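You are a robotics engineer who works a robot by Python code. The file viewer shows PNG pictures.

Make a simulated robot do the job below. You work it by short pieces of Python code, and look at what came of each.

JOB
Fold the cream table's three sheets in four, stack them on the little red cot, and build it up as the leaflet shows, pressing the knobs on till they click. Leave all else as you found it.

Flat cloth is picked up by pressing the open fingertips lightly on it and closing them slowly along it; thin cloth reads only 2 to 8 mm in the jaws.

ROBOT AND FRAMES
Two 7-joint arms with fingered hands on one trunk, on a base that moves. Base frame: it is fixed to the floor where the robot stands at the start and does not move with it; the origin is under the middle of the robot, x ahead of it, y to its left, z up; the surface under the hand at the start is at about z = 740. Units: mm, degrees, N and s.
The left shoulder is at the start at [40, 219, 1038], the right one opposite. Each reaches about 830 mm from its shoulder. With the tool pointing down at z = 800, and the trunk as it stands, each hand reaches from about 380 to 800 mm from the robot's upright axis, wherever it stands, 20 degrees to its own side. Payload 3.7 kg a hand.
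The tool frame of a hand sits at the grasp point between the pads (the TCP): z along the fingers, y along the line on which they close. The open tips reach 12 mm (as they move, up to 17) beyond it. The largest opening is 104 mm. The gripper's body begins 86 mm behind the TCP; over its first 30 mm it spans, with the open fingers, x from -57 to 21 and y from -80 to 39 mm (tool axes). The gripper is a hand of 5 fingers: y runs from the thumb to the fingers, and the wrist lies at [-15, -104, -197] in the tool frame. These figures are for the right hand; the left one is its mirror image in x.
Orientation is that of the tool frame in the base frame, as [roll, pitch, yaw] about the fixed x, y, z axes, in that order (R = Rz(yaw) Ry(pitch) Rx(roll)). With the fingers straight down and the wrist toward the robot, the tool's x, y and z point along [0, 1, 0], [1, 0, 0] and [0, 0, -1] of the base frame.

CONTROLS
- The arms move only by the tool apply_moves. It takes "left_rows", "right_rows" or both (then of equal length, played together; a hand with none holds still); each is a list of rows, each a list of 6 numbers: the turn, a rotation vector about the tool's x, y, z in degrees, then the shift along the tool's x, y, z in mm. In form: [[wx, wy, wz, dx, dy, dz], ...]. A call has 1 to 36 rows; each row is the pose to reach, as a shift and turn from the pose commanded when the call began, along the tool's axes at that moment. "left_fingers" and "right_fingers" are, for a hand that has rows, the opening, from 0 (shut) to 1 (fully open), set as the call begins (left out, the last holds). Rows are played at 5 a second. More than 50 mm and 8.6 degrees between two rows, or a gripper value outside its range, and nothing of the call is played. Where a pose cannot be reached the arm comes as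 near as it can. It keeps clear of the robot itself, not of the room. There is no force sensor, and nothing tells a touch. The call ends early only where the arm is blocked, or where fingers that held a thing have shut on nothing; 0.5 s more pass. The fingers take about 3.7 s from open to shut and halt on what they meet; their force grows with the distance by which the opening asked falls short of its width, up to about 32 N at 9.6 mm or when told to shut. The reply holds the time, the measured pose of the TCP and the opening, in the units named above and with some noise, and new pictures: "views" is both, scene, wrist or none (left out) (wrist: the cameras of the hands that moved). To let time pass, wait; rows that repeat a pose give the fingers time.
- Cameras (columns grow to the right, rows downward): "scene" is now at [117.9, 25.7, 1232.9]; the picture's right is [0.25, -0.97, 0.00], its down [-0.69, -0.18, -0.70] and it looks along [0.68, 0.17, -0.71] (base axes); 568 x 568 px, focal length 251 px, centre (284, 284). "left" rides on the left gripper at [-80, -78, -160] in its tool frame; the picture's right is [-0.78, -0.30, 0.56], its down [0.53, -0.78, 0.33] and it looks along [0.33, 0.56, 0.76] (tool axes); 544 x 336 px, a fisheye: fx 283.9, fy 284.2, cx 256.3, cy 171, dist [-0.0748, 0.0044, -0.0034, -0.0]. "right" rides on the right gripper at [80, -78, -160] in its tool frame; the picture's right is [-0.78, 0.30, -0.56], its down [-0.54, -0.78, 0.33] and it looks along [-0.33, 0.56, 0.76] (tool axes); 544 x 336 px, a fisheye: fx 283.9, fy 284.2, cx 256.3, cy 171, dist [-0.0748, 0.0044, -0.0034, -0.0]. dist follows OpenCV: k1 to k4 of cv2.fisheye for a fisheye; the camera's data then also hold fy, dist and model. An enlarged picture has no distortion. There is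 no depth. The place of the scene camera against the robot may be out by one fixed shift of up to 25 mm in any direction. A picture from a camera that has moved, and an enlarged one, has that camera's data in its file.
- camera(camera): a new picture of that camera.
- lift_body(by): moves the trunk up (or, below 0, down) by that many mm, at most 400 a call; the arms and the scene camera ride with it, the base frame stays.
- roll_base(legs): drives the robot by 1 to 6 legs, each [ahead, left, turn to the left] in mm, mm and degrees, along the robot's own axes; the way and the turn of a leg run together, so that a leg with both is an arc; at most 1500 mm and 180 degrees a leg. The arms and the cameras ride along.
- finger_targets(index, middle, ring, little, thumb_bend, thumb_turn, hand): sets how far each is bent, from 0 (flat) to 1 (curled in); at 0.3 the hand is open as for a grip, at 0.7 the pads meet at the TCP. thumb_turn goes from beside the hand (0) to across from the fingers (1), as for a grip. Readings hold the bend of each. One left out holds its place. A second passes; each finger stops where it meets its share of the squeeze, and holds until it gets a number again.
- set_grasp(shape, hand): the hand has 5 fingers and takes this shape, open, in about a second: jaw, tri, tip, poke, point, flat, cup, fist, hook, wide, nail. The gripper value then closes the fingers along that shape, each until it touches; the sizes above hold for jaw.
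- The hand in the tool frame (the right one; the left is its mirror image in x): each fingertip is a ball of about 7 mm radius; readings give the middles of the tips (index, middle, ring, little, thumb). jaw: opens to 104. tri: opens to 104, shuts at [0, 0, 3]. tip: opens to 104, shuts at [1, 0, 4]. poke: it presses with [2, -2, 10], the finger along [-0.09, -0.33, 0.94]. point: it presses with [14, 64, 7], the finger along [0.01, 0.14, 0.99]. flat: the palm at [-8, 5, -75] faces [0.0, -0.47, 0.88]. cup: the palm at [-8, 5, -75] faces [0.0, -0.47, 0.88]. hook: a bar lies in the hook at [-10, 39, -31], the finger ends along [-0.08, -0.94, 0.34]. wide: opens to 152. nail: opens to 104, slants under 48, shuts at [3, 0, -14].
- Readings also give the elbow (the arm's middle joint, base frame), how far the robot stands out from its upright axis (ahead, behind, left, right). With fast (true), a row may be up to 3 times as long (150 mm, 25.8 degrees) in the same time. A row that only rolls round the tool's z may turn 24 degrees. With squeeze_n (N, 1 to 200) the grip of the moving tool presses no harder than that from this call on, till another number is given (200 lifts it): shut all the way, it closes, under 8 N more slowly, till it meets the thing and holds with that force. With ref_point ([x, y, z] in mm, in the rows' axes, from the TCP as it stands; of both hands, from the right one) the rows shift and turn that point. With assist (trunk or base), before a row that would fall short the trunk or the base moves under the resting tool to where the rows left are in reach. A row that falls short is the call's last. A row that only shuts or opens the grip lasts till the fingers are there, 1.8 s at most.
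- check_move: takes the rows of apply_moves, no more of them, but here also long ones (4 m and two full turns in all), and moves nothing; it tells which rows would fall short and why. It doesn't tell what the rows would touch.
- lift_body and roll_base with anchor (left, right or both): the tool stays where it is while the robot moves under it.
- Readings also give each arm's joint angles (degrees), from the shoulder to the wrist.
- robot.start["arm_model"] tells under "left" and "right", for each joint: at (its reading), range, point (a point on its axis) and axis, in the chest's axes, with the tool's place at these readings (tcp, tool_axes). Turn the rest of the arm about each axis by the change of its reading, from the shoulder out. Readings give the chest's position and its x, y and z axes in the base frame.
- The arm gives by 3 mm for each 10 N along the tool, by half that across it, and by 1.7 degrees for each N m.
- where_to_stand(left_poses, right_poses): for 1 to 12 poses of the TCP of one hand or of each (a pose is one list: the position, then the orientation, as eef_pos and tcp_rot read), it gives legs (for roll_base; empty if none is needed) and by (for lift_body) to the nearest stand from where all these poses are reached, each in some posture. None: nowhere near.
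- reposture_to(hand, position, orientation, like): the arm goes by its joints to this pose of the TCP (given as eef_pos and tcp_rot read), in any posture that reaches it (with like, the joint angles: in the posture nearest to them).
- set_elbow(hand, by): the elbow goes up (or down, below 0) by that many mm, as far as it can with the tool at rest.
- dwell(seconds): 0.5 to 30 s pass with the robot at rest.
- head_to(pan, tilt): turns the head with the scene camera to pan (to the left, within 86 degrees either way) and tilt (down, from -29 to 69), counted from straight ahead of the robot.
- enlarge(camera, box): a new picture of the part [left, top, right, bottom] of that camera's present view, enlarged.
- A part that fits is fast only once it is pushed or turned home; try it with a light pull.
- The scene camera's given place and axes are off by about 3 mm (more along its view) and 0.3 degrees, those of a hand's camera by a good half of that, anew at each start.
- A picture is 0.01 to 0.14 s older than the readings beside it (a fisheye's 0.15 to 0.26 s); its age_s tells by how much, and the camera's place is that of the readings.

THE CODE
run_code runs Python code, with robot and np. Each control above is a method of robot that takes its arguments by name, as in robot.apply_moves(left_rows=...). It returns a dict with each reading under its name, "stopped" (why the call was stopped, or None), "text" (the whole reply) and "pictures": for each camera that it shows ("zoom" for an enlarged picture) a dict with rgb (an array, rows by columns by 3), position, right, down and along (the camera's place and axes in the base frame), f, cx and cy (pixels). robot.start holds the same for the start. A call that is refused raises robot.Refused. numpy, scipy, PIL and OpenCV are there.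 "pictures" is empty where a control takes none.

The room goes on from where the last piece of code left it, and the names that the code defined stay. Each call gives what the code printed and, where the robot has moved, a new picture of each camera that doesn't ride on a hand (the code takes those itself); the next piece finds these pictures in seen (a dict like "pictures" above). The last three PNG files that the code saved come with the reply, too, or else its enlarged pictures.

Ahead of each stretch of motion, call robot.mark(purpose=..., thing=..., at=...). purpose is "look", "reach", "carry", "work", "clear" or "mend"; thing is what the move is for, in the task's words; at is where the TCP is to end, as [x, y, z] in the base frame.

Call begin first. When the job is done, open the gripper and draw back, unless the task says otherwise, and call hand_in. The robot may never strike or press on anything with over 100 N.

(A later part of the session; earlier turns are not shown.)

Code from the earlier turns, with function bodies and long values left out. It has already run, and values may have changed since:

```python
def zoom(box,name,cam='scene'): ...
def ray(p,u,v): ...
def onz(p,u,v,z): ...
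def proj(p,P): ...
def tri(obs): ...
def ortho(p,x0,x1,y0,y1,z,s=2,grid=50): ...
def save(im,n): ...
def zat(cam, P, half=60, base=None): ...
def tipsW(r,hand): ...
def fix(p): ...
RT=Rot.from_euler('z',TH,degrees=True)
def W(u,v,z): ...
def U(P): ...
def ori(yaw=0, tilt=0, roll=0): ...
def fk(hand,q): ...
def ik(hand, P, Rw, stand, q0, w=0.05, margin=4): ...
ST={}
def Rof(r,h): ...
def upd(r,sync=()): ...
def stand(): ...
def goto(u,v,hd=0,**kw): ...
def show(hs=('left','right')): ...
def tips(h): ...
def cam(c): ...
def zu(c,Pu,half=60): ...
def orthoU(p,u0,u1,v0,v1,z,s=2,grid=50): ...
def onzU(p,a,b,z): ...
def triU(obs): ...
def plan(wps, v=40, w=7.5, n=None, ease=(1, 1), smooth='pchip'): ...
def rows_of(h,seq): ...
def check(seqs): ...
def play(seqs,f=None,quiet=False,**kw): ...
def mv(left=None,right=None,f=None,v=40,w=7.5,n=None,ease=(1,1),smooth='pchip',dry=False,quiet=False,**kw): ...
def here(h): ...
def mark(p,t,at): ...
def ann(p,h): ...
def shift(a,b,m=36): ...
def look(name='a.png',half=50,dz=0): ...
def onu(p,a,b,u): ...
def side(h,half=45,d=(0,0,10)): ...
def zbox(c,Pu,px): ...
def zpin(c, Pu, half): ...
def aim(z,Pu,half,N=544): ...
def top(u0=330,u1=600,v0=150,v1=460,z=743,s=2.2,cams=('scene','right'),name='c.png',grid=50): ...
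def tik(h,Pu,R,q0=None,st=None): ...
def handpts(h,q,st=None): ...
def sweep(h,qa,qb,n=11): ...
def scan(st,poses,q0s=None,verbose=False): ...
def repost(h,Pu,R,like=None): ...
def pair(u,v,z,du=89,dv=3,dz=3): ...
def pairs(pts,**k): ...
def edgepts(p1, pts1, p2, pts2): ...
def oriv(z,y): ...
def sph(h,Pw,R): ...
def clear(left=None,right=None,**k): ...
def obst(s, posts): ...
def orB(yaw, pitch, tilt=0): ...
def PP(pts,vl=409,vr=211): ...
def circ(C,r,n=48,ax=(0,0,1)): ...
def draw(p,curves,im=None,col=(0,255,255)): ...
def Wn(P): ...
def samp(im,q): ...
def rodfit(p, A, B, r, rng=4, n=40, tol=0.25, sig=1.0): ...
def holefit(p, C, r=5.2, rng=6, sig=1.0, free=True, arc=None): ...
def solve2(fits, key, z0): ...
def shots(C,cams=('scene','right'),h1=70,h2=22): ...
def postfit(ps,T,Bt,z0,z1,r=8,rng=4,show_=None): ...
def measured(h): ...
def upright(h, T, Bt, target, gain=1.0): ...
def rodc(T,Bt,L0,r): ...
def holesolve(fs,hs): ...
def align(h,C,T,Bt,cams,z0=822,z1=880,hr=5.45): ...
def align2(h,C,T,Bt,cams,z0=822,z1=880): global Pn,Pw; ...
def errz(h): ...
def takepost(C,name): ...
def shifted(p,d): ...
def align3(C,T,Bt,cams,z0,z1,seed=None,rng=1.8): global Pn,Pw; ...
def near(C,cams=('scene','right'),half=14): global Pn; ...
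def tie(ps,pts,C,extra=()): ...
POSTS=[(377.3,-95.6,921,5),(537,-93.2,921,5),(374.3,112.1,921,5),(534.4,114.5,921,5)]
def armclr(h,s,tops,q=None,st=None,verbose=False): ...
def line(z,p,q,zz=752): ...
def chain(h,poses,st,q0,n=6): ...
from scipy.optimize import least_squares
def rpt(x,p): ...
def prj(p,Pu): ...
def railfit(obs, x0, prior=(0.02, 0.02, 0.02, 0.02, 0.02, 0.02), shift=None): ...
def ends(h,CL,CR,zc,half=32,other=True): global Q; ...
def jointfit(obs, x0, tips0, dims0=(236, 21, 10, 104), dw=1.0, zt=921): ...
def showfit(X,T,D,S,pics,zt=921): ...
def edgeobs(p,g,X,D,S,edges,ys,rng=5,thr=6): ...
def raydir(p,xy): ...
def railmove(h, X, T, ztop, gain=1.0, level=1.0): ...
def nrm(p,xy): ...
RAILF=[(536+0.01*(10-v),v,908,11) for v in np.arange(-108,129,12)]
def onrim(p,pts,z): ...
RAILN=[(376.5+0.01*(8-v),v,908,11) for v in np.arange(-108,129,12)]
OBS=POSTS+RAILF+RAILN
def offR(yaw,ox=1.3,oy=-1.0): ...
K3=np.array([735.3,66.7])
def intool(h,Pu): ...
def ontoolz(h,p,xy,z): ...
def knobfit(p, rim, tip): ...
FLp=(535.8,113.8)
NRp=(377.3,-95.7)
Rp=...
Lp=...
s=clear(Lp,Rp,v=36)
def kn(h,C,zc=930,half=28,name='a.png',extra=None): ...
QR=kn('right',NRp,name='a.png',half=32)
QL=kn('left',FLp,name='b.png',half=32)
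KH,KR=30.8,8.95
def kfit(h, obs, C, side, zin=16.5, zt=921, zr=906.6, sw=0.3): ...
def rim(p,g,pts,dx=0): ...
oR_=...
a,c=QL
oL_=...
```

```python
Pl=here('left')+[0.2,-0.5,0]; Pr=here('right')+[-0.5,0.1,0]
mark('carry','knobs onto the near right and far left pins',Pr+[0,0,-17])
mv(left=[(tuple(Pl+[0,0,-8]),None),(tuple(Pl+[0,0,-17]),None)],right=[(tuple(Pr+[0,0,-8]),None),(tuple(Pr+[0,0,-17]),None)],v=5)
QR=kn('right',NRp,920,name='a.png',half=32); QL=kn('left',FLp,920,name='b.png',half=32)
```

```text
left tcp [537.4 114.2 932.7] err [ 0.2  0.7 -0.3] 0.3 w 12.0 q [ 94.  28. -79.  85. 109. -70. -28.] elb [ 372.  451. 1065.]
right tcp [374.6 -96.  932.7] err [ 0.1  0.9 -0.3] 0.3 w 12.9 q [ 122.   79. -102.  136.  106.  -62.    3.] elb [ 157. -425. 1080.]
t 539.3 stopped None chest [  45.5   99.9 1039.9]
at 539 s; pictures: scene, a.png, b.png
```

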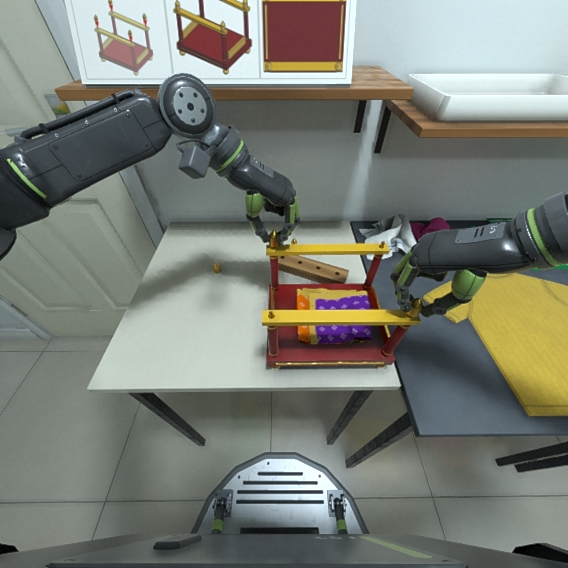

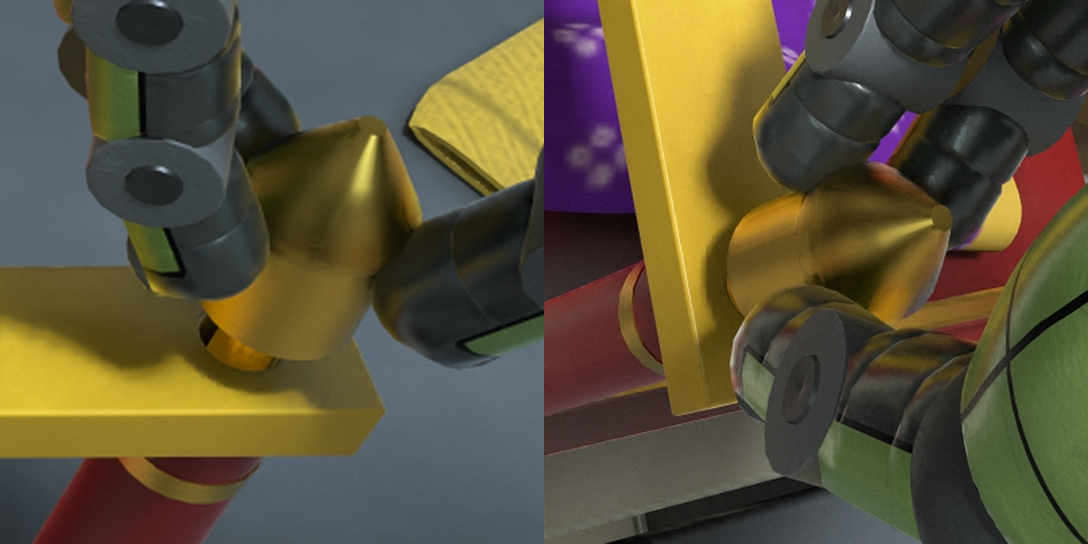

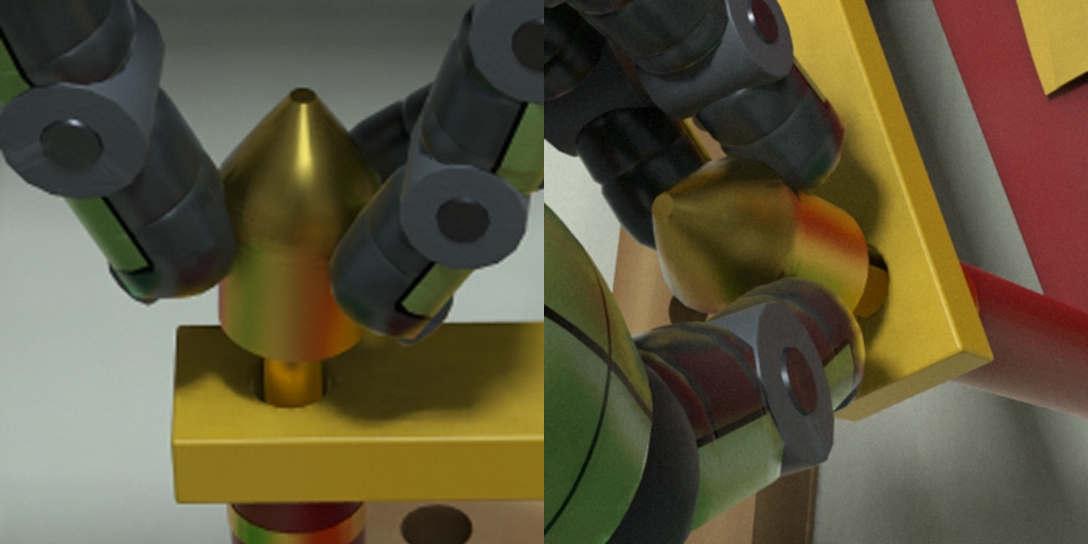

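```python
mark('work','press the knobs on',here('right')+[0,0,-13])
def press(hs,dz,n=1):
    mv(**{h:[(tuple(here(h)+[0,0,-(dz[h] if isinstance(dz,dict) else dz)]),None)] for h in hs},n=n,quiet=True)
    print(*[f"{h} cmd {here(h)[2]:.1f} at {measured(h)[0][2]:.1f} err {errz(h):.1f} w {ST[h+'_gripper_width']}" for h in hs],sep=' | ')
both=('left','right')
press(both,6,2)
for i in range(3):
    hs=[h for h in both if errz(h)<3.5]
    if not hs: break
    press(hs,2.2)
QR=kn('right',NRp,917,name='a.png',half=32); QL=kn('left',FLp,917,name='b.png',half=32)
```

```text
left cmd 927.0 at 927.0 err -0.0 w 10.8 | right cmd 927.0 at 927.2 err 0.2 w 11.7
left cmd 924.8 at 925.5 err 0.7 w 12.9 | right cmd 924.8 at 925.4 err 0.6 w 11.7
left cmd 922.6 at 925.0 err 2.4 w 11.3 | right cmd 922.6 at 924.2 err 1.6 w 11.5
left cmd 920.4 at 924.1 err 3.7 w 12.4 | right cmd 920.4 at 923.0 err 2.6 w 11.5
at 542 s; pictures: scene, a.png, b.png
```

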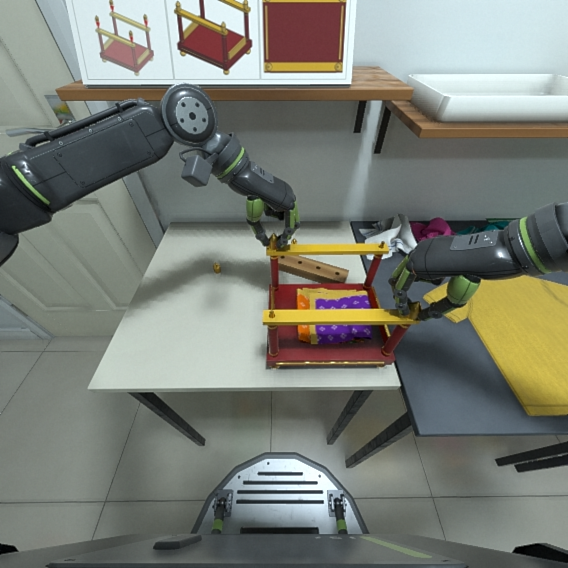

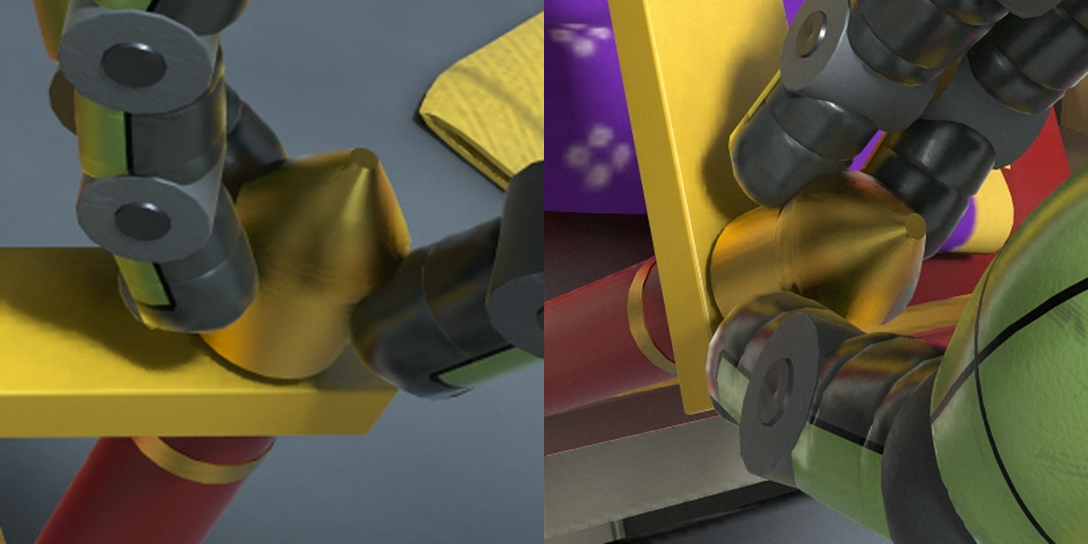

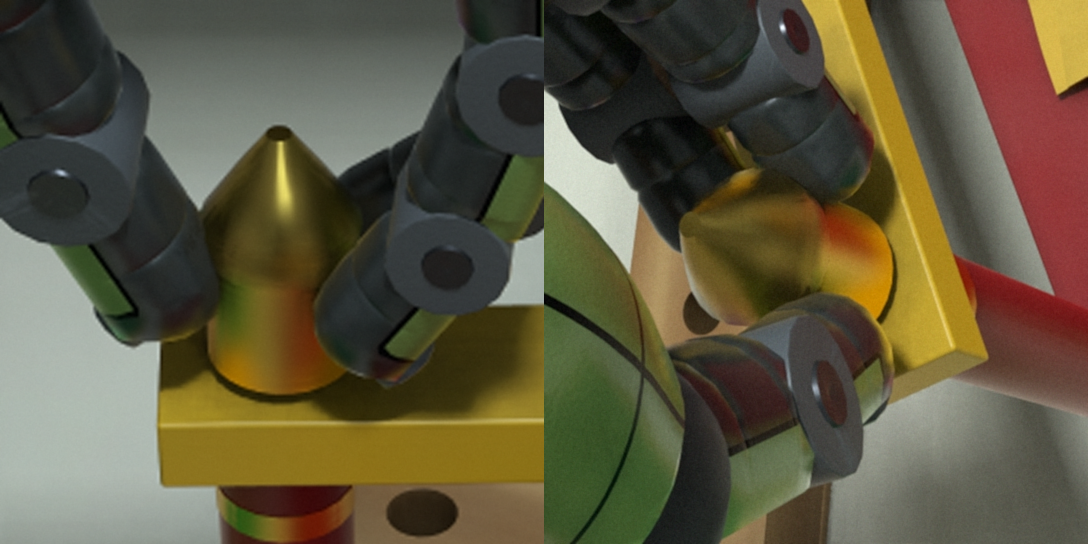

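```python
def kz(h,C):
    p=zu('scene',(*C,917),32); return p
for i in range(3):
    hs=[h for h in both if errz(h)<6]
    if not hs: break
    press(hs,2.0)
    print('   ',ST['left_fingertips'][0],ST['left_fingertips'][4],ST['right_fingertips'][0],ST['right_fingertips'][4])
QR=kn('right',NRp,917,name='a.png',half=32); QL=kn('left',FLp,917,name='b.png',half=32)
```

```text
left cmd 918.4 at 923.6 err 5.2 w 12.2 | right cmd 918.4 at 922.0 err 3.6 w 10.8
    [-7.8, 11.1, 3.8] [0.5, -13.0, 2.5] [8.6, 10.1, 3.8] [0.7, -13.5, 3.7]
left cmd 916.4 at 923.0 err 6.6 w 12.0 | right cmd 916.4 at 920.5 err 4.1 w 11.3
    [-8.8, 11.3, 4.1] [-0.4, -12.2, 2.4] [8.0, 10.3, 4.4] [0.6, -12.6, 2.1]
right cmd 914.4 at 919.3 err 4.9 w 11.7
    [-8.8, 11.3, 4.1] [0.5, -12.8, 2.4] [8.8, 10.1, 4.4] [0.6, -12.6, 2.1]
at 544 s; pictures: scene, a.png, b.png
```

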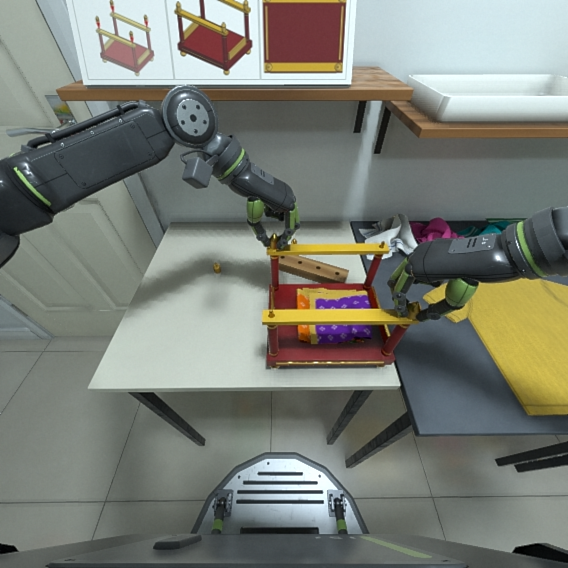

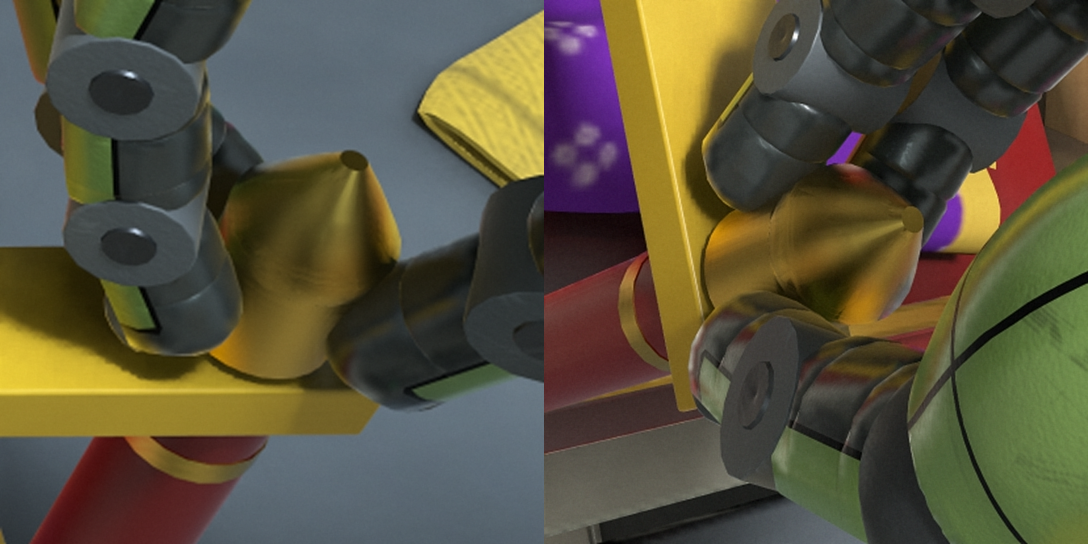

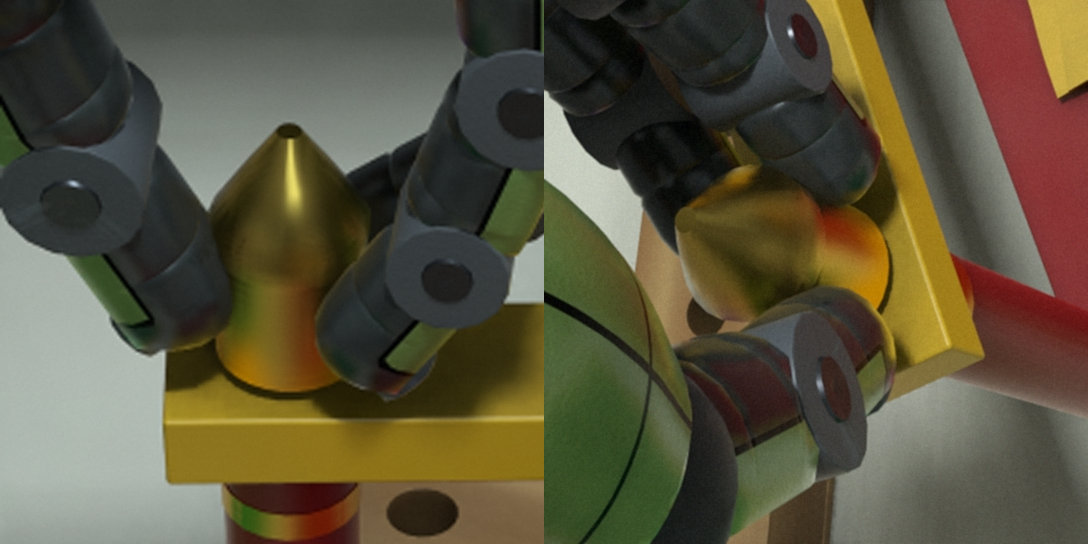

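```python
mark('work','try the knobs with a light pull',here('right')+[0,0,10])
press(both,{'left':here('left')[2]-928.5,'right':here('right')[2]-925.5},3)
QR=kn('right',NRp,917,name='a.png',half=32); QL=kn('left',FLp,917,name='b.png',half=32)
```

```text
left cmd 928.5 at 928.5 err 0.0 w 12.4 | right cmd 925.5 at 925.1 err -0.4 w 11.3
at 545 s; pictures: scene, a.png, b.png
```

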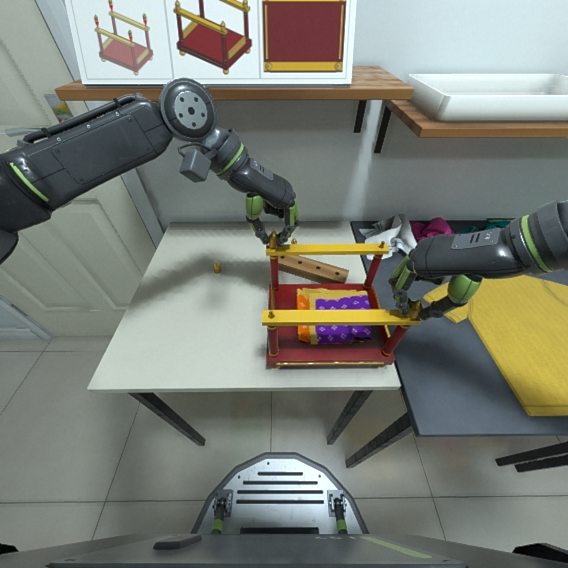

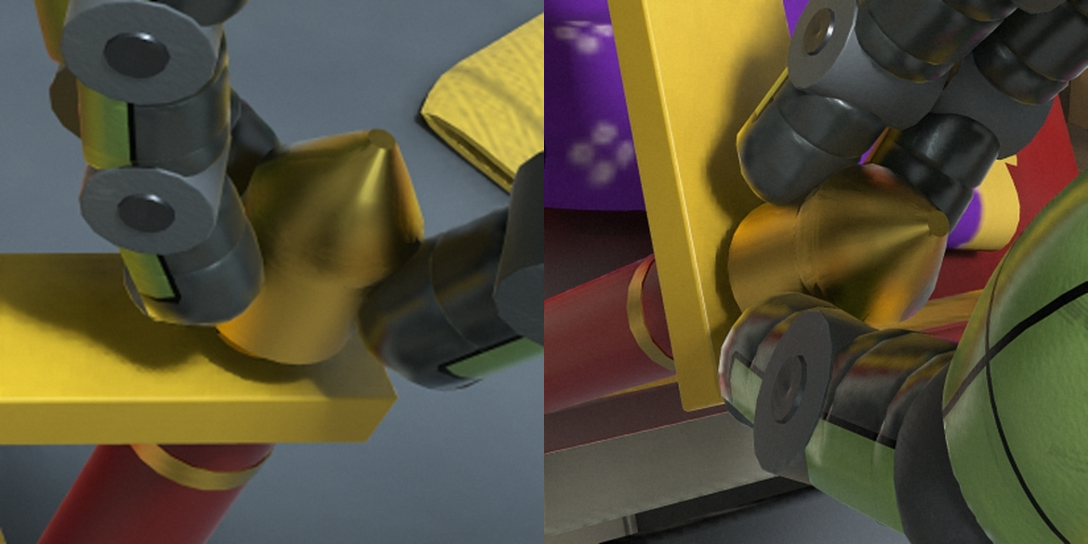

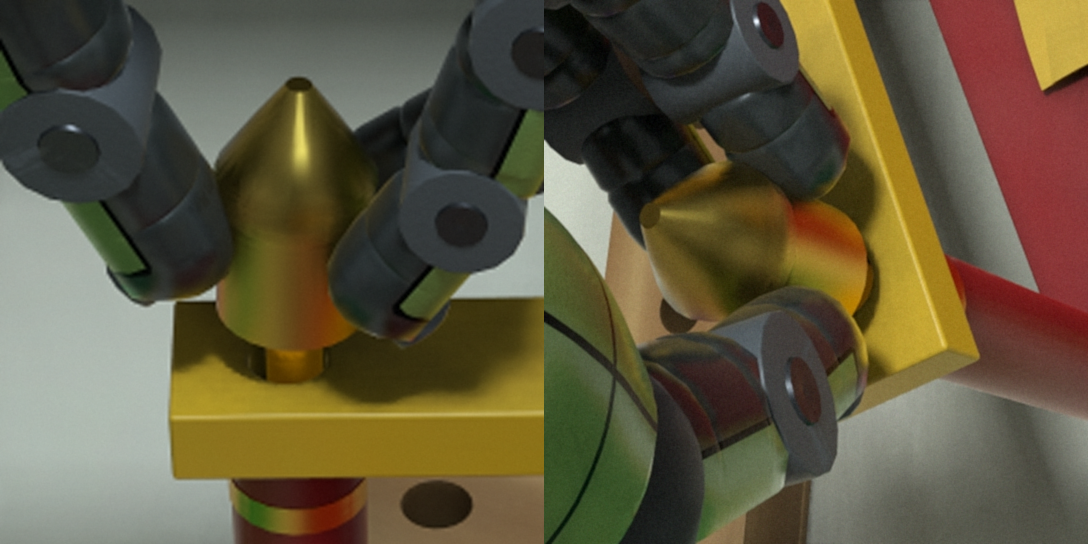

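```python
mark('work','press the knobs on',np.r_[here('right')[:2],943])
press(both,4.0,2)
mv(left=[(tuple(here('left')),None)],right=[(tuple(here('right')),None)],n=1,f=24,quiet=True)
mv(left=[((*here('left')[:2],944),None)],right=[((*here('right')[:2],944),None)],v=12,quiet=True)
mv(left=[(tuple(here('left')),None)],right=[(tuple(here('right')),None)],n=1,f=3)
print(ST['left_fingertips'],ST['right_fingertips'])
QR=kn('right',NRp,925,name='a.png',half=32); QL=kn('left',FLp,925,name='b.png',half=32)
```

```text
left cmd 924.5 at 924.8 err 0.3 w 10.6 | right cmd 921.5 at 921.6 err 0.1 w 11.0
left tcp [537.7 115.1 944.1] err [0.5 1.6 0.1] 0.3 w 3.9 q [ 95.  28. -79.  84. 110. -71. -28.] elb [ 372.  450. 1072.]
right tcp [374.5 -95.9 944. ] err [-0.  1.  0.] 0.3 w 1.6 q [ 122.   78. -100.  135.  108.  -63.    3.] elb [ 159. -424. 1083.]
t 550.5 stopped None chest [  45.5   99.7 1040.4]
[[-8.1, 8.3, 4.2], [9.1, 6.1, 2.1], [24.8, -5.5, -60.8], [36.7, -6.5, -66.6], [-0.1, -4.5, 1.0]] [[9.4, 9.1, 3.4], [-9.3, 8.5, 3.7], [-24.5, -7.2, -56.3], [-35.9, -7.9, -62.1], [0.1, -8.6, 2.1]]
at 551 s; pictures: scene, a.png, b.png
```

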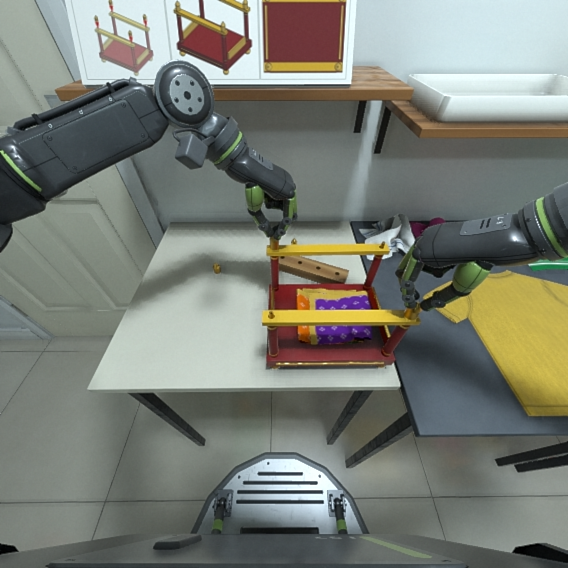

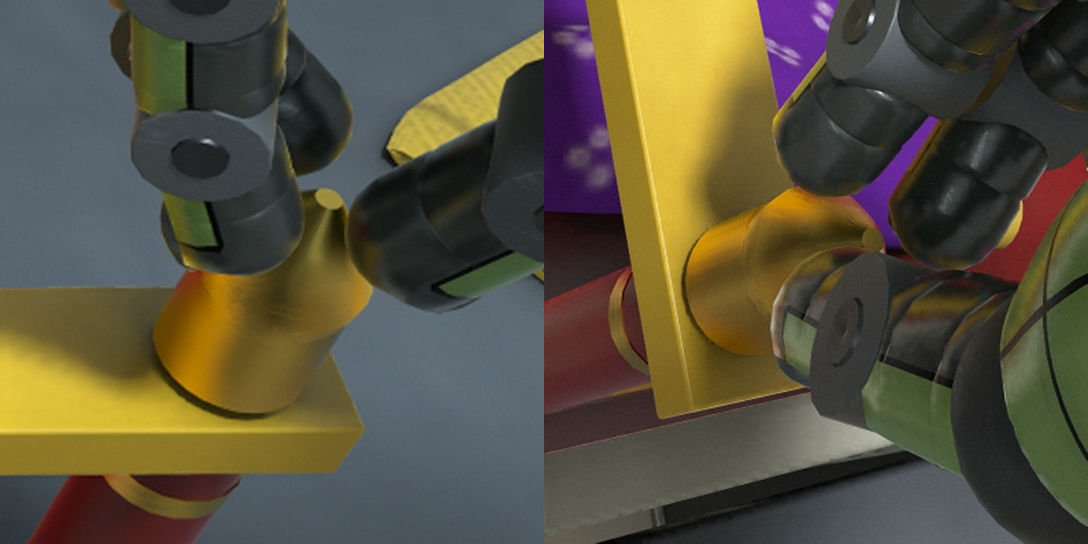

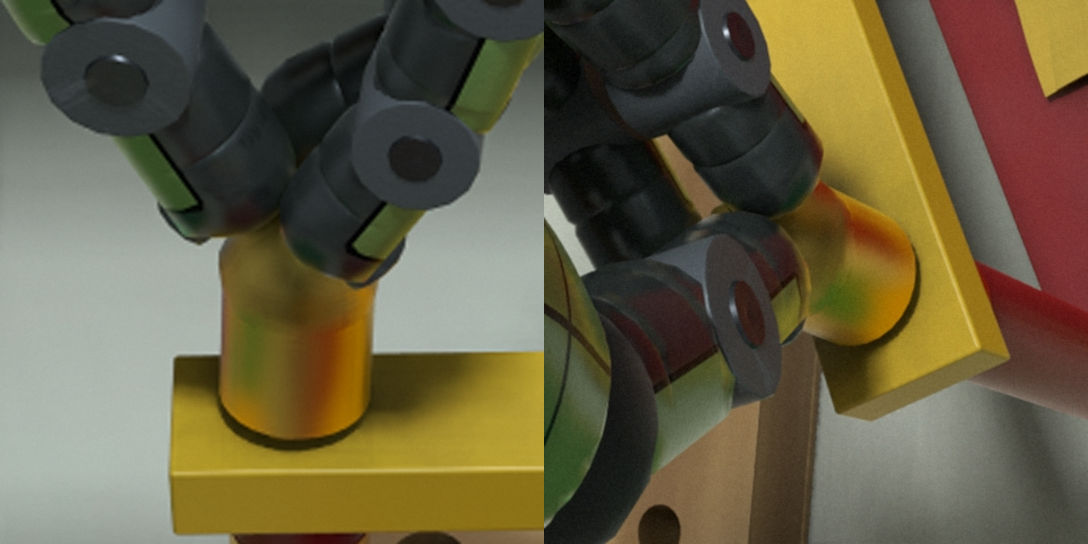

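```python
mark('work','press the knobs on',np.r_[here('right')[:2],930])
press(both,5,2)
for i in range(5):
    hs=[h for h in both if errz(h)<8]
    if not hs: break
    press(hs,2.8)
    print('   ',*[ST[h+'_fingertips'][j] for h in both for j in (0,1,4)])
QR=kn('right',NRp,920,name='a.png',half=32); QL=kn('left',FLp,920,name='b.png',half=32)
```

```text
left cmd 939.0 at 943.0 err 4.0 w 3.0 | right cmd 939.0 at 941.0 err 2.0 w 2.1
left cmd 936.2 at 942.3 err 6.1 w 1.8 | right cmd 936.2 at 939.3 err 3.1 w 5.1
    [-9.7, 7.2, 4.1] [9.0, 5.6, 2.0] [-1.3, -7.0, 2.9] [9.4, 9.1, 3.4] [-8.7, 8.6, 4.6] [0.3, -10.1, 2.6]
left cmd 933.4 at 940.9 err 7.5 w 3.0 | right cmd 933.4 at 938.3 err 4.9 w 5.3
    [-7.9, 8.2, 4.9] [9.0, 3.9, 2.3] [-0.2, -8.4, 2.9] [9.0, 6.8, 3.9] [-8.7, 8.6, 4.6] [0.3, -10.1, 2.6]
left cmd 930.6 at 939.2 err 8.6 w 3.7 | right cmd 930.6 at 937.0 err 6.4 w 5.1
    [-7.9, 8.2, 4.9] [9.0, 4.4, 0.8] [-1.8, -9.3, 3.3] [6.7, 6.1, 3.5] [-8.7, 8.6, 4.6] [0.1, -9.2, 2.6]
right cmd 927.8 at 936.4 err 8.6 w 6.2
    [-8.7, 6.8, 4.1] [9.0, 4.4, 0.8] [-1.0, -9.2, 3.2] [6.7, 6.1, 3.5] [-9.6, 9.9, 3.4] [0.2, -9.9, 2.4]
at 554 s; pictures: scene, a.png, b.png
```

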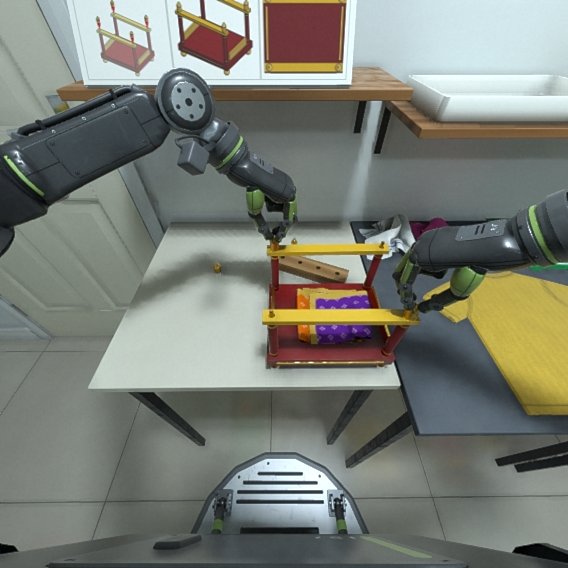

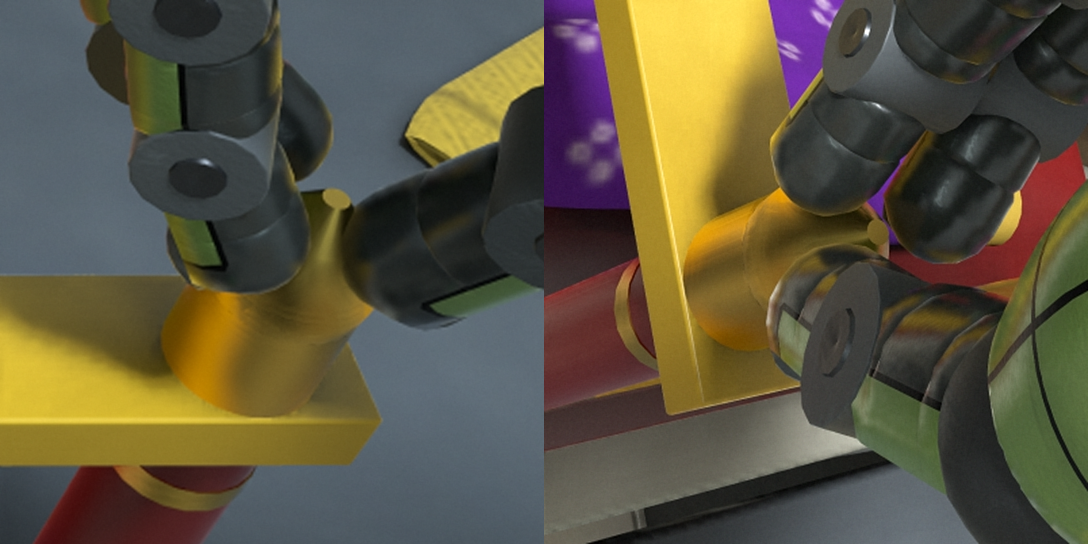

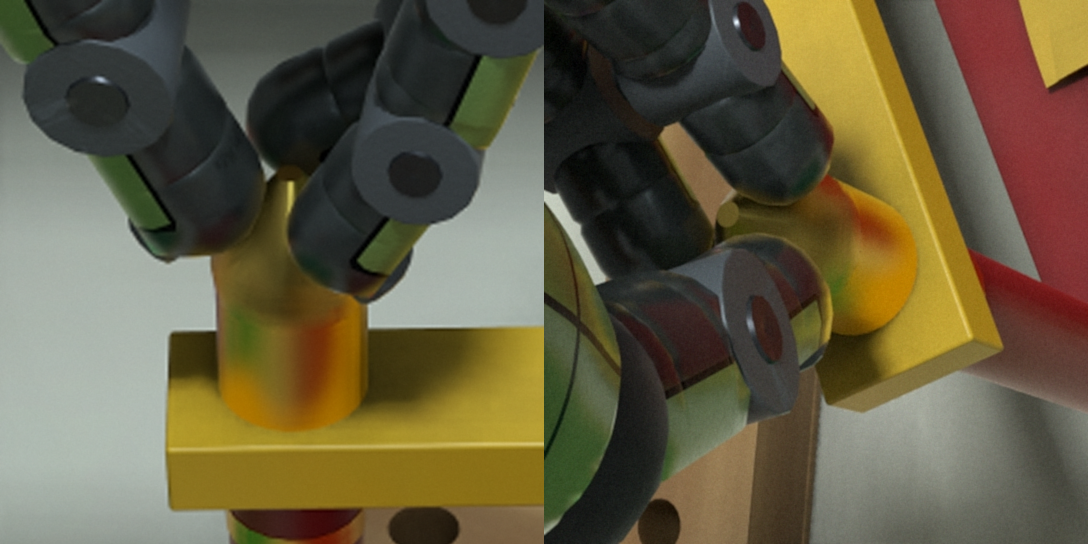

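```python
mark('work','try the knobs with a light pull',np.r_[here('right')[:2],927])
def toz(zs,**k): mv(**{h:[((*here(h)[:2],z),None)] for h,z in zs.items()},quiet=True,**k)
toz({'left':940,'right':938},n=3,f=25)
toz({'left':923.5,'right':923.5},v=8)
toz({'left':923.5,'right':923.5},n=1,f=12.5); show()
Q0=[zu('scene',(*NRp,905),40),zu('scene',(*FLp,905),40)]
toz({'left':927,'right':927},n=2); show()
Q1=[zu('scene',(*NRp,905),40),zu('scene',(*FLp,905),40)]
save(np.hstack([Q0[0]['rgb'][:544,:544],Q1[0]['rgb'][:544,:544]]),'a.png'); save(np.hstack([Q0[1]['rgb'][:544,:544],Q1[1]['rgb'][:544,:544]]),'b.png')
```

```text
left tcp [537.5 114.  923.5] err [0.3 0.5 0. ] 0.3 w 14.5 q [ 93.  28. -79.  86. 108. -69. -28.] elb [ 372.  452. 1060.]
right tcp [375.3 -96.1 923.8] err [0.8 0.8 0.3] 0.2 w 13.6 q [ 124.   78. -106.  136.  105.  -60.    3.] elb [ 157. -425. 1081.]
t 558.3 stopped None chest [  45.6   99.9 1039.9]
left tcp [537.6 114.3 926.8] err [ 0.4  0.8 -0.2] 0.3 w 14.5 q [ 93.  28. -79.  85. 109. -70. -28.] elb [ 372.  451. 1061.]
right tcp [375.  -96.  926.6] err [ 0.5  0.9 -0.4] 0.2 w 12.2 q [ 124.   78. -106.  136.  105.  -60.    3.] elb [ 157. -425. 1082.]
t 559.2 stopped None chest [  45.7   99.9 1039.9]
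at 559 s; pictures: scene, a.png, b.png
```

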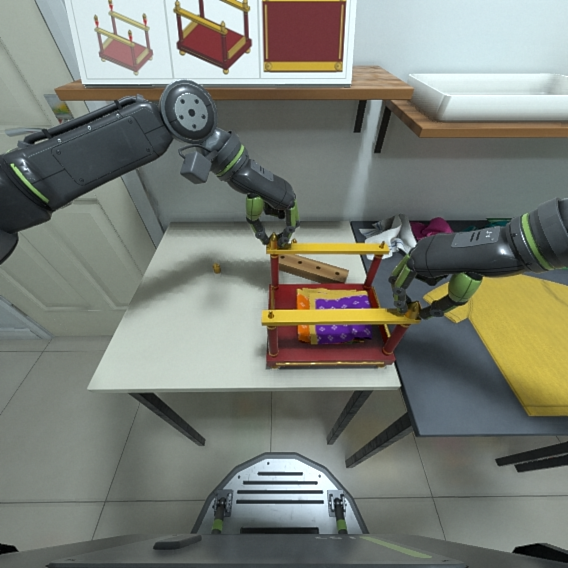

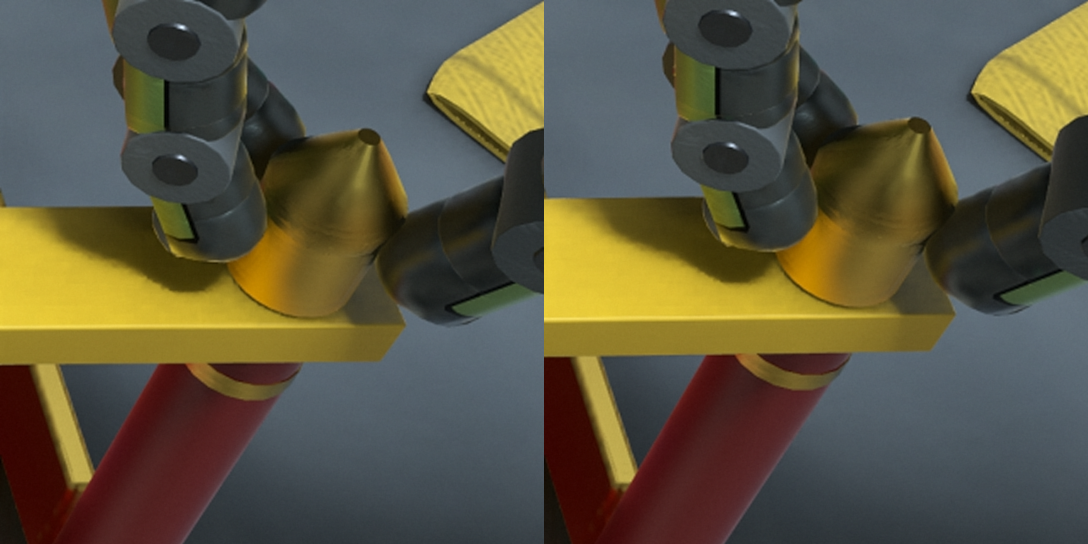

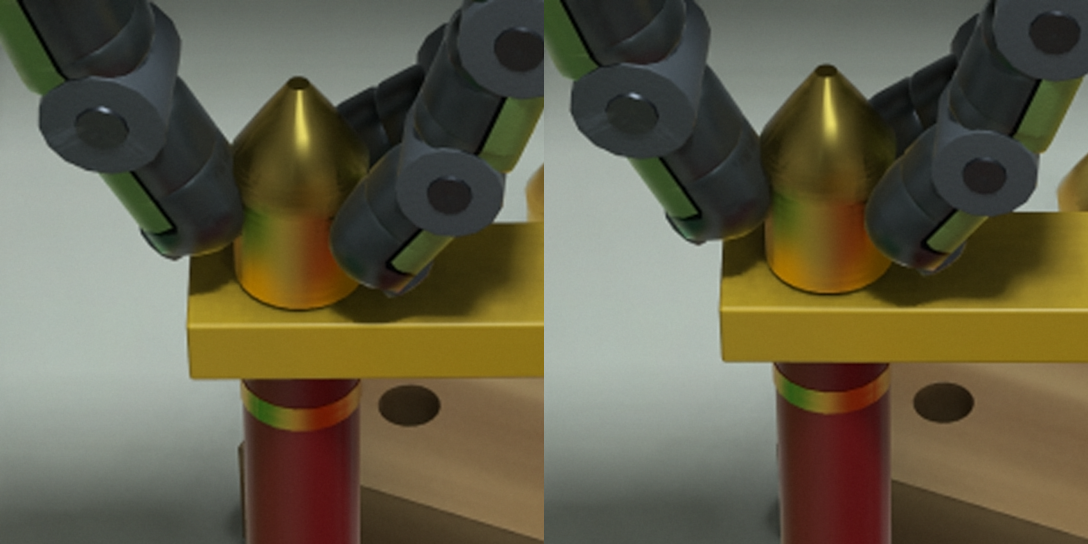

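```python
toz({'left':922.3,'right':922.3},n=2); show()
mark('clear','knobs',np.r_[here('right')[:2],965])
toz({'left':922.3,'right':922.3},n=1,f=34)
KN=[(*NRp,938,9),(*FLp,938,9)]; OBS=POSTS+RAILF+RAILN+KN
K1=np.array([635.,273.])
Rp=[((376,-96,962),ori(54)),((500,-35,968),ori(35)),((615,25,925),ori(15)),((727,65,820),ori(3))]
Lp=[((537,114.5,962),ori(-85)),((565,165,955),ori(-78)),((600,230,900),ori(-68)),((626,280,820),ori(-60))]
s=clear(Lp,Rp,v=36); obst(s,OBS); q=armclr('right',s,OBS); armclr('left',s,OBS)
r=mv(left=Lp,right=Rp,v=36,dry=True)
s2=plan({'right':Rp+[((735,67,790),ori(3)),((735,67,759.5),ori(3))]}); armclr('right',s2,OBS)
```

```text
left tcp [537.4 114.5 923.4] err [0.2 1.  1.1] 0.3 w 13.1 q [ 93.  28. -79.  86. 108. -69. -28.] elb [ 373.  452. 1059.]
right tcp [374.9 -96.2 923.1] err [0.4 0.7 0.8] 0.2 w 11.0 q [ 123.   79. -106.  136.  105.  -60.    3.] elb [ 157. -425. 1081.]
t 560.1 stopped None chest [  45.3  100.  1039.9]
hand-hand [158, 158, 147, 131, 118, 109, 107, 110, 116, 125, 130, 118, 108, 102, 99, 99]
left posts [-22, -5, 3, 11, 22, 32, 44, 57, 70, 86, 98, 110, 120, 129, 134, 136] shelf 33
right posts [-20, -5, 15, 39, 66, 48, 33, 26, 32, 42, 51, 61, 73, 76, 78, 80] shelf 22
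right arm [106, 127, 130, 127, 129, 137, 146, 141, 126, 111, 97, 85, 77, 75, 71, 67] q [  98.    7. -114.   53.   81.  -51.   53.] err 0.0 elbow [ 400. -137. 1076.] wrist [ 623.   45. 1017.]
left arm [105, 127, 136, 141, 147, 153, 158, 161, 164, 167, 171, 176, 181, 185, 187, 187] q [ 83.  42. -82.  75. 103. -59. -33.] err 0.0 elbow [ 329.  517. 1012.] wrist [ 587.  378. 1017.]
16 rows
every row is in reach
left fingertips at the last pose, as now bent (base frame): [[597.0, 328.0, 816.0], [611.0, 337.0, 816.0], [606.0, 372.0, 876.0], [614.0, 379.0, 882.0], [575.0, 371.0, 817.0]]
right fingertips at the last pose, as now bent (base frame): [[737.0, 162.0, 816.0], [740.0, 144.0, 816.0], [712.0, 123.0, 875.0], [713.0, 112.0, 881.0], [690.0, 145.0, 817.0]]
right arm [108, 132, 128, 127, 133, 143, 144, 127, 110, 96, 86, 80, 68, 41, 23, 17] q [  91.    3. -115.   46.   79.  -46.   53.] err 0.0 elbow [ 403. -119. 1037.] wrist [631.  47. 957.]
at 562 s; pictures: scene
```

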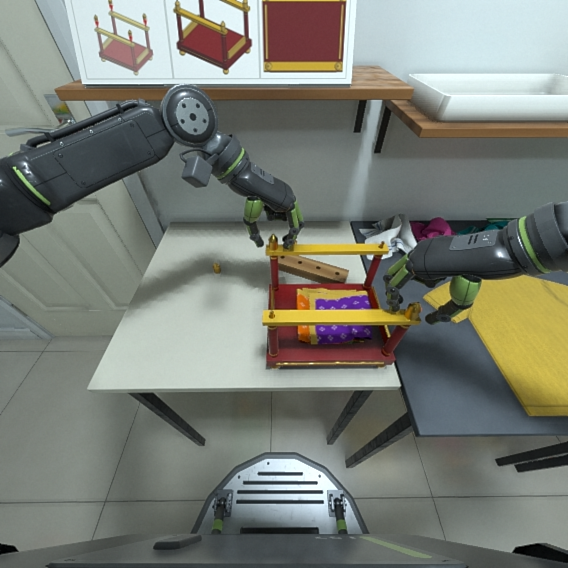

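```python
mark('reach','the last two knobs',(727,65,820))
mv(left=Lp,right=Rp,v=36)
k3=zu('right',(*K3,758),24); k1=zu('left',(*K1,758),24)
save(np.hstack([k3['rgb'],k1['rgb']]),'b.png')
```

```text
left tcp [626.4 280.8 820.2] err [0.4 0.8 0.2] 0.3 w 33.1 q [ 83.  43. -82.  76. 103. -59. -32.] elb [ 328.  521. 1014.]
right tcp [727.9  65.9 820.1] err [0.9 0.9 0.1] 0.2 w 34.3 q [  98.    7. -113.   54.   80.  -52.   54.] elb [ 400. -139. 1077.]
t 565.8 stopped None chest [  47.5  102.  1040.8]
at 566 s; pictures: scene, b.png
```

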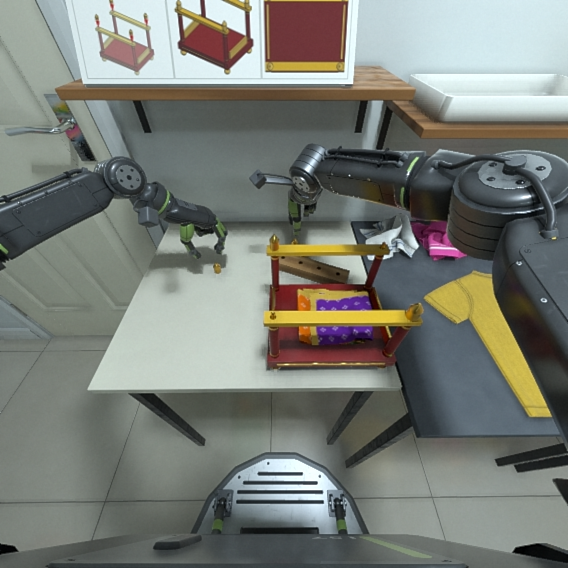

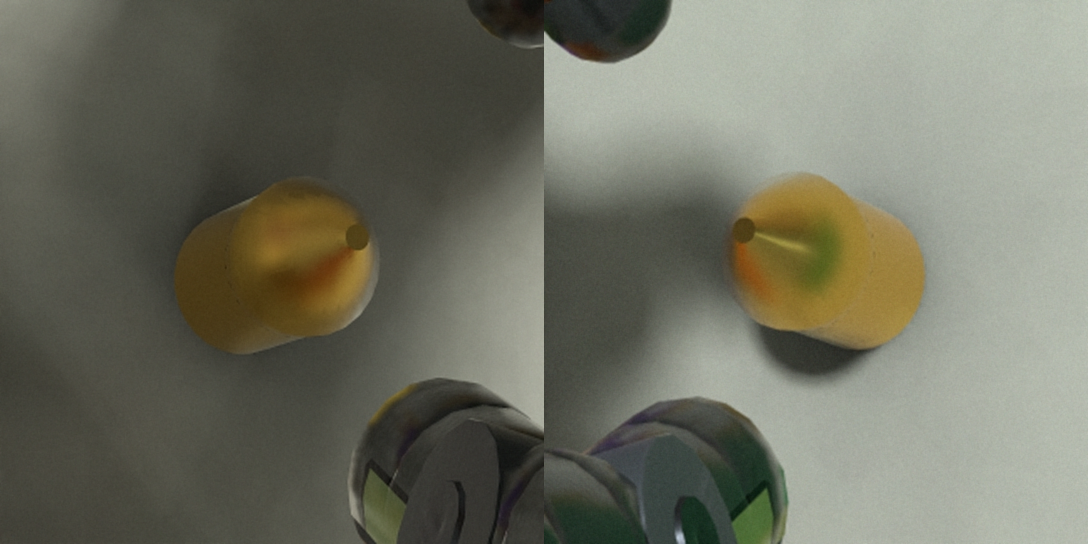

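```python
x3=knobfit(k3,[(175,280),(186,243),(208,218),(185,317),(212,345),(245,354)],(357,237))
x1=knobfit(k1,[(925-544,275),(915-544,239),(890-544,215),(914-544,316),(888-544,341),(860-544,349)],(743-544,230))
K3=x3[:2]; K1=x1[:2]
g3=K3+offR(3,0.35,0)-[0.6,1.2]; g1=K1+[-0.8,0.6]+offR(-60,1.2,-.3)-[0.3,1.0]
mark('reach','the last two knobs',(*g3,759.5))
mv(left=[((*(g1*.8+.2*here('left')[:2]),790),None),((*g1,776),None),((*g1,759.5),None)],right=[((*(g3*.8+.2*here('right')[:2]),790),None),((*g3,776),None),((*g3,759.5),None)],v=16)
k3=zu('right',(*K3,756),30); k1=zu('left',(*K1,756),30)
save(np.hstack([k3['rgb'],k1['rgb']]),'b.png')
```

```text
knob [736.6  65.  742.5] [ 0.06 -0.14  0.08 -0.01 -0.04  0.01 -0.05  0.02 -0.05]
knob [635.1 272.3 743.5] [ 0.06 -0.05 -0.14  0.09  0.01 -0.03  0.04 -0.18  0.05]
left tcp [635.1 273.7 759.2] err [ 0.2  0.9 -0.3] 0.3 w 33.1 q [ 76.  39. -82.  71. 102. -54. -37.] elb [335. 507. 985.]
right tcp [736.9  65.5 760. ] err [0.9 1.4 0.5] 0.2 w 34.3 q [  91.    4. -114.   47.   78.  -46.   53.] elb [ 403. -122. 1039.]
t 567.8 stopped None chest [  47.5  102.  1042.4]
at 568 s; pictures: scene, b.png
```

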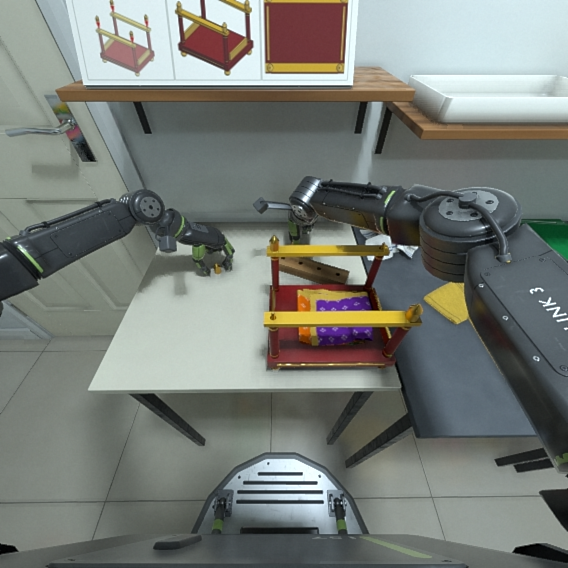

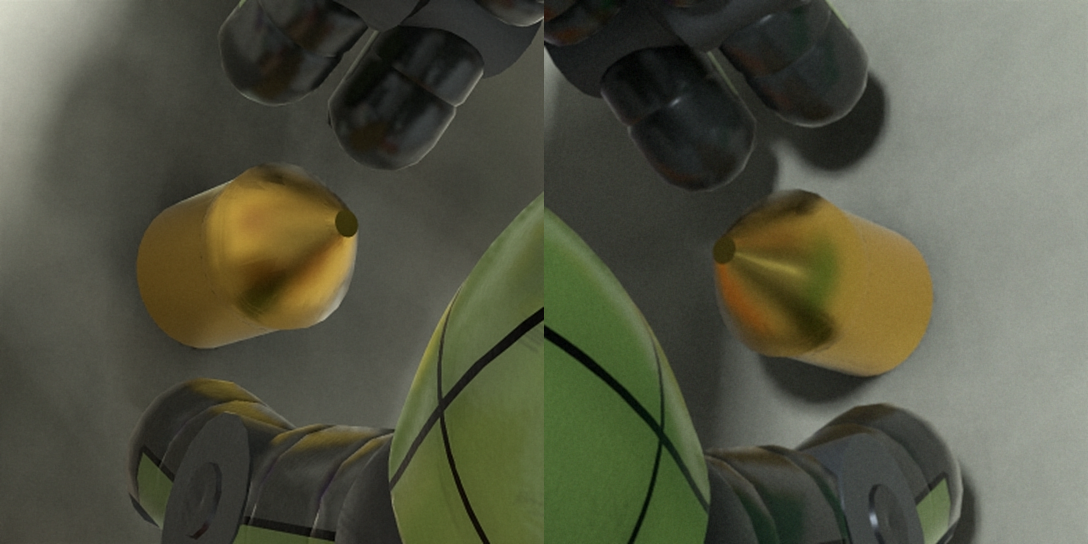

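```python
x3=knobfit(k3,[(137,266),(146,228),(171,203),(149,314),(176,340),(209,348)],(346,223)); tr=intool('right',(x3[0],x3[1],756))
x1=knobfit(k1,[(933-544,297),(923-544,258),(897-544,231),(921-544,341),(895-544,367),(864-544,375)],(724-544,250)); tl=intool('left',(x1[0],x1[1],756))
fr=np.mean([ontoolz('right',k3,(277,47),3.9),ontoolz('right',k3,(388,111),3.9)],0); fl_=np.mean([ontoolz('left',k1,(810-544,69),3.8),ontoolz('left',k1,(697-544,133),3.8)],0)
dr=tr[0]-fr[0]; dl=tl[0]-fl_[0]; print(tr.round(1),fr.round(1),dr.round(1),'|',tl.round(1),fl_.round(1),dl.round(1))
arg={}
if abs(dr)>.9: arg['right']=[((*(here('right')[:2]+offR(3,dr,0)),759.5),None)]
if abs(dl)>.9: arg['left']=[((*(here('left')[:2]+offR(-60,dl,0)),759.5),None)]
if arg: mv(**arg,n=1,quiet=True)
toz({'left':759.5,'right':759.5},n=1,f=10); show()
k3=zu('right',(*K3,756),30); k1=zu('left',(*K1,756),30)
save(np.hstack([k3['rgb'],k1['rgb']]),'b.png')
Rp=[((736,64.5,790),ori(3)),((695,45,855),ori(10)),((620,-10,925),ori(30)),((565,-65,953),ori(48)),((535.5,-95.3,950),ori(55))]
Lp=[((634,273,790),ori(-60)),((590,262,860),ori(-65)),((490,215,930),ori(-75)),((410,145,953),ori(-82)),((377,112,950),ori(-85))]
s=clear(Lp,Rp,v=36); obst(s,OBS); armclr('right',s,OBS); armclr('left',s,OBS)
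r=mv(left=Lp,right=Rp,v=36,dry=True)
```

```text
knob [736.   67.4 743.5] [-0.14  0.04  0.2   0.04  0.01  0.02 -0.12 -0.08  0.05]
knob [634.8 274.6 743. ] [-0.03 -0.14  0.07  0.08  0.06 -0.04 -0.02 -0.06 -0.  ]
[ 1.9 -0.8  4. ] [ 0.1 24.6  3.9] 1.8 | [ 0.2 -0.9  3.2] [-0.1 24.   3.8] 0.4
left tcp [635.1 273.8 759.2] err [ 0.2  1.  -0.3] 0.3 w 12.4 q [ 76.  39. -82.  71. 102. -54. -36.] elb [335. 507. 985.]
right tcp [736.8  67.1 759.4] err [ 0.9  1.1 -0.1] 0.2 w 12.2 q [  91.    4. -114.   46.   78.  -46.   53.] elb [ 403. -121. 1039.]
t 569.8 stopped None chest [  47.5  102.  1042.4]
hand-hand [92, 93, 98, 104, 112, 121, 131, 142, 151, 157, 164, 163, 161, 161]
left posts [137, 136, 124, 105, 89, 72, 59, 53, 58, 65, 43, 23, 12, 10] shelf 50
right posts [55, 68, 74, 69, 67, 61, 54, 50, 42, 39, 31, 19, 11, 10] shelf 23
right arm [25, 45, 69, 73, 79, 88, 99, 108, 115, 124, 132, 137, 141, 142] q [110.  58. -98. 101. 110. -61. -13.] err 0.0 elbow [ 264. -375. 1105.] wrist [ 488. -189. 1147.]
left arm [175, 177, 179, 176, 175, 174, 173, 173, 172, 172, 166, 153, 144, 141] q [ 98.  38. -77. 122. 105. -64.   1.] err 0.0 elbow [ 342.  501. 1085.] wrist [ 383.  217. 1147.]
14 rows
every row is in reach
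left fingertips at the last pose, as now bent (base frame): [[355.0, 143.0, 946.0], [373.0, 145.0, 947.0], [385.0, 168.0, 1011.0], [396.0, 171.0, 1016.0], [359.0, 169.0, 947.0]]
right fingertips at the last pose, as now bent (base frame): [[540.0, -18.0, 946.0], [556.0, -27.0, 947.0], [562.0, -50.0, 1010.0], [571.0, -56.0, 1016.0], [536.0, -45.0, 947.0]]
at 570 s; pictures: scene, b.png
```

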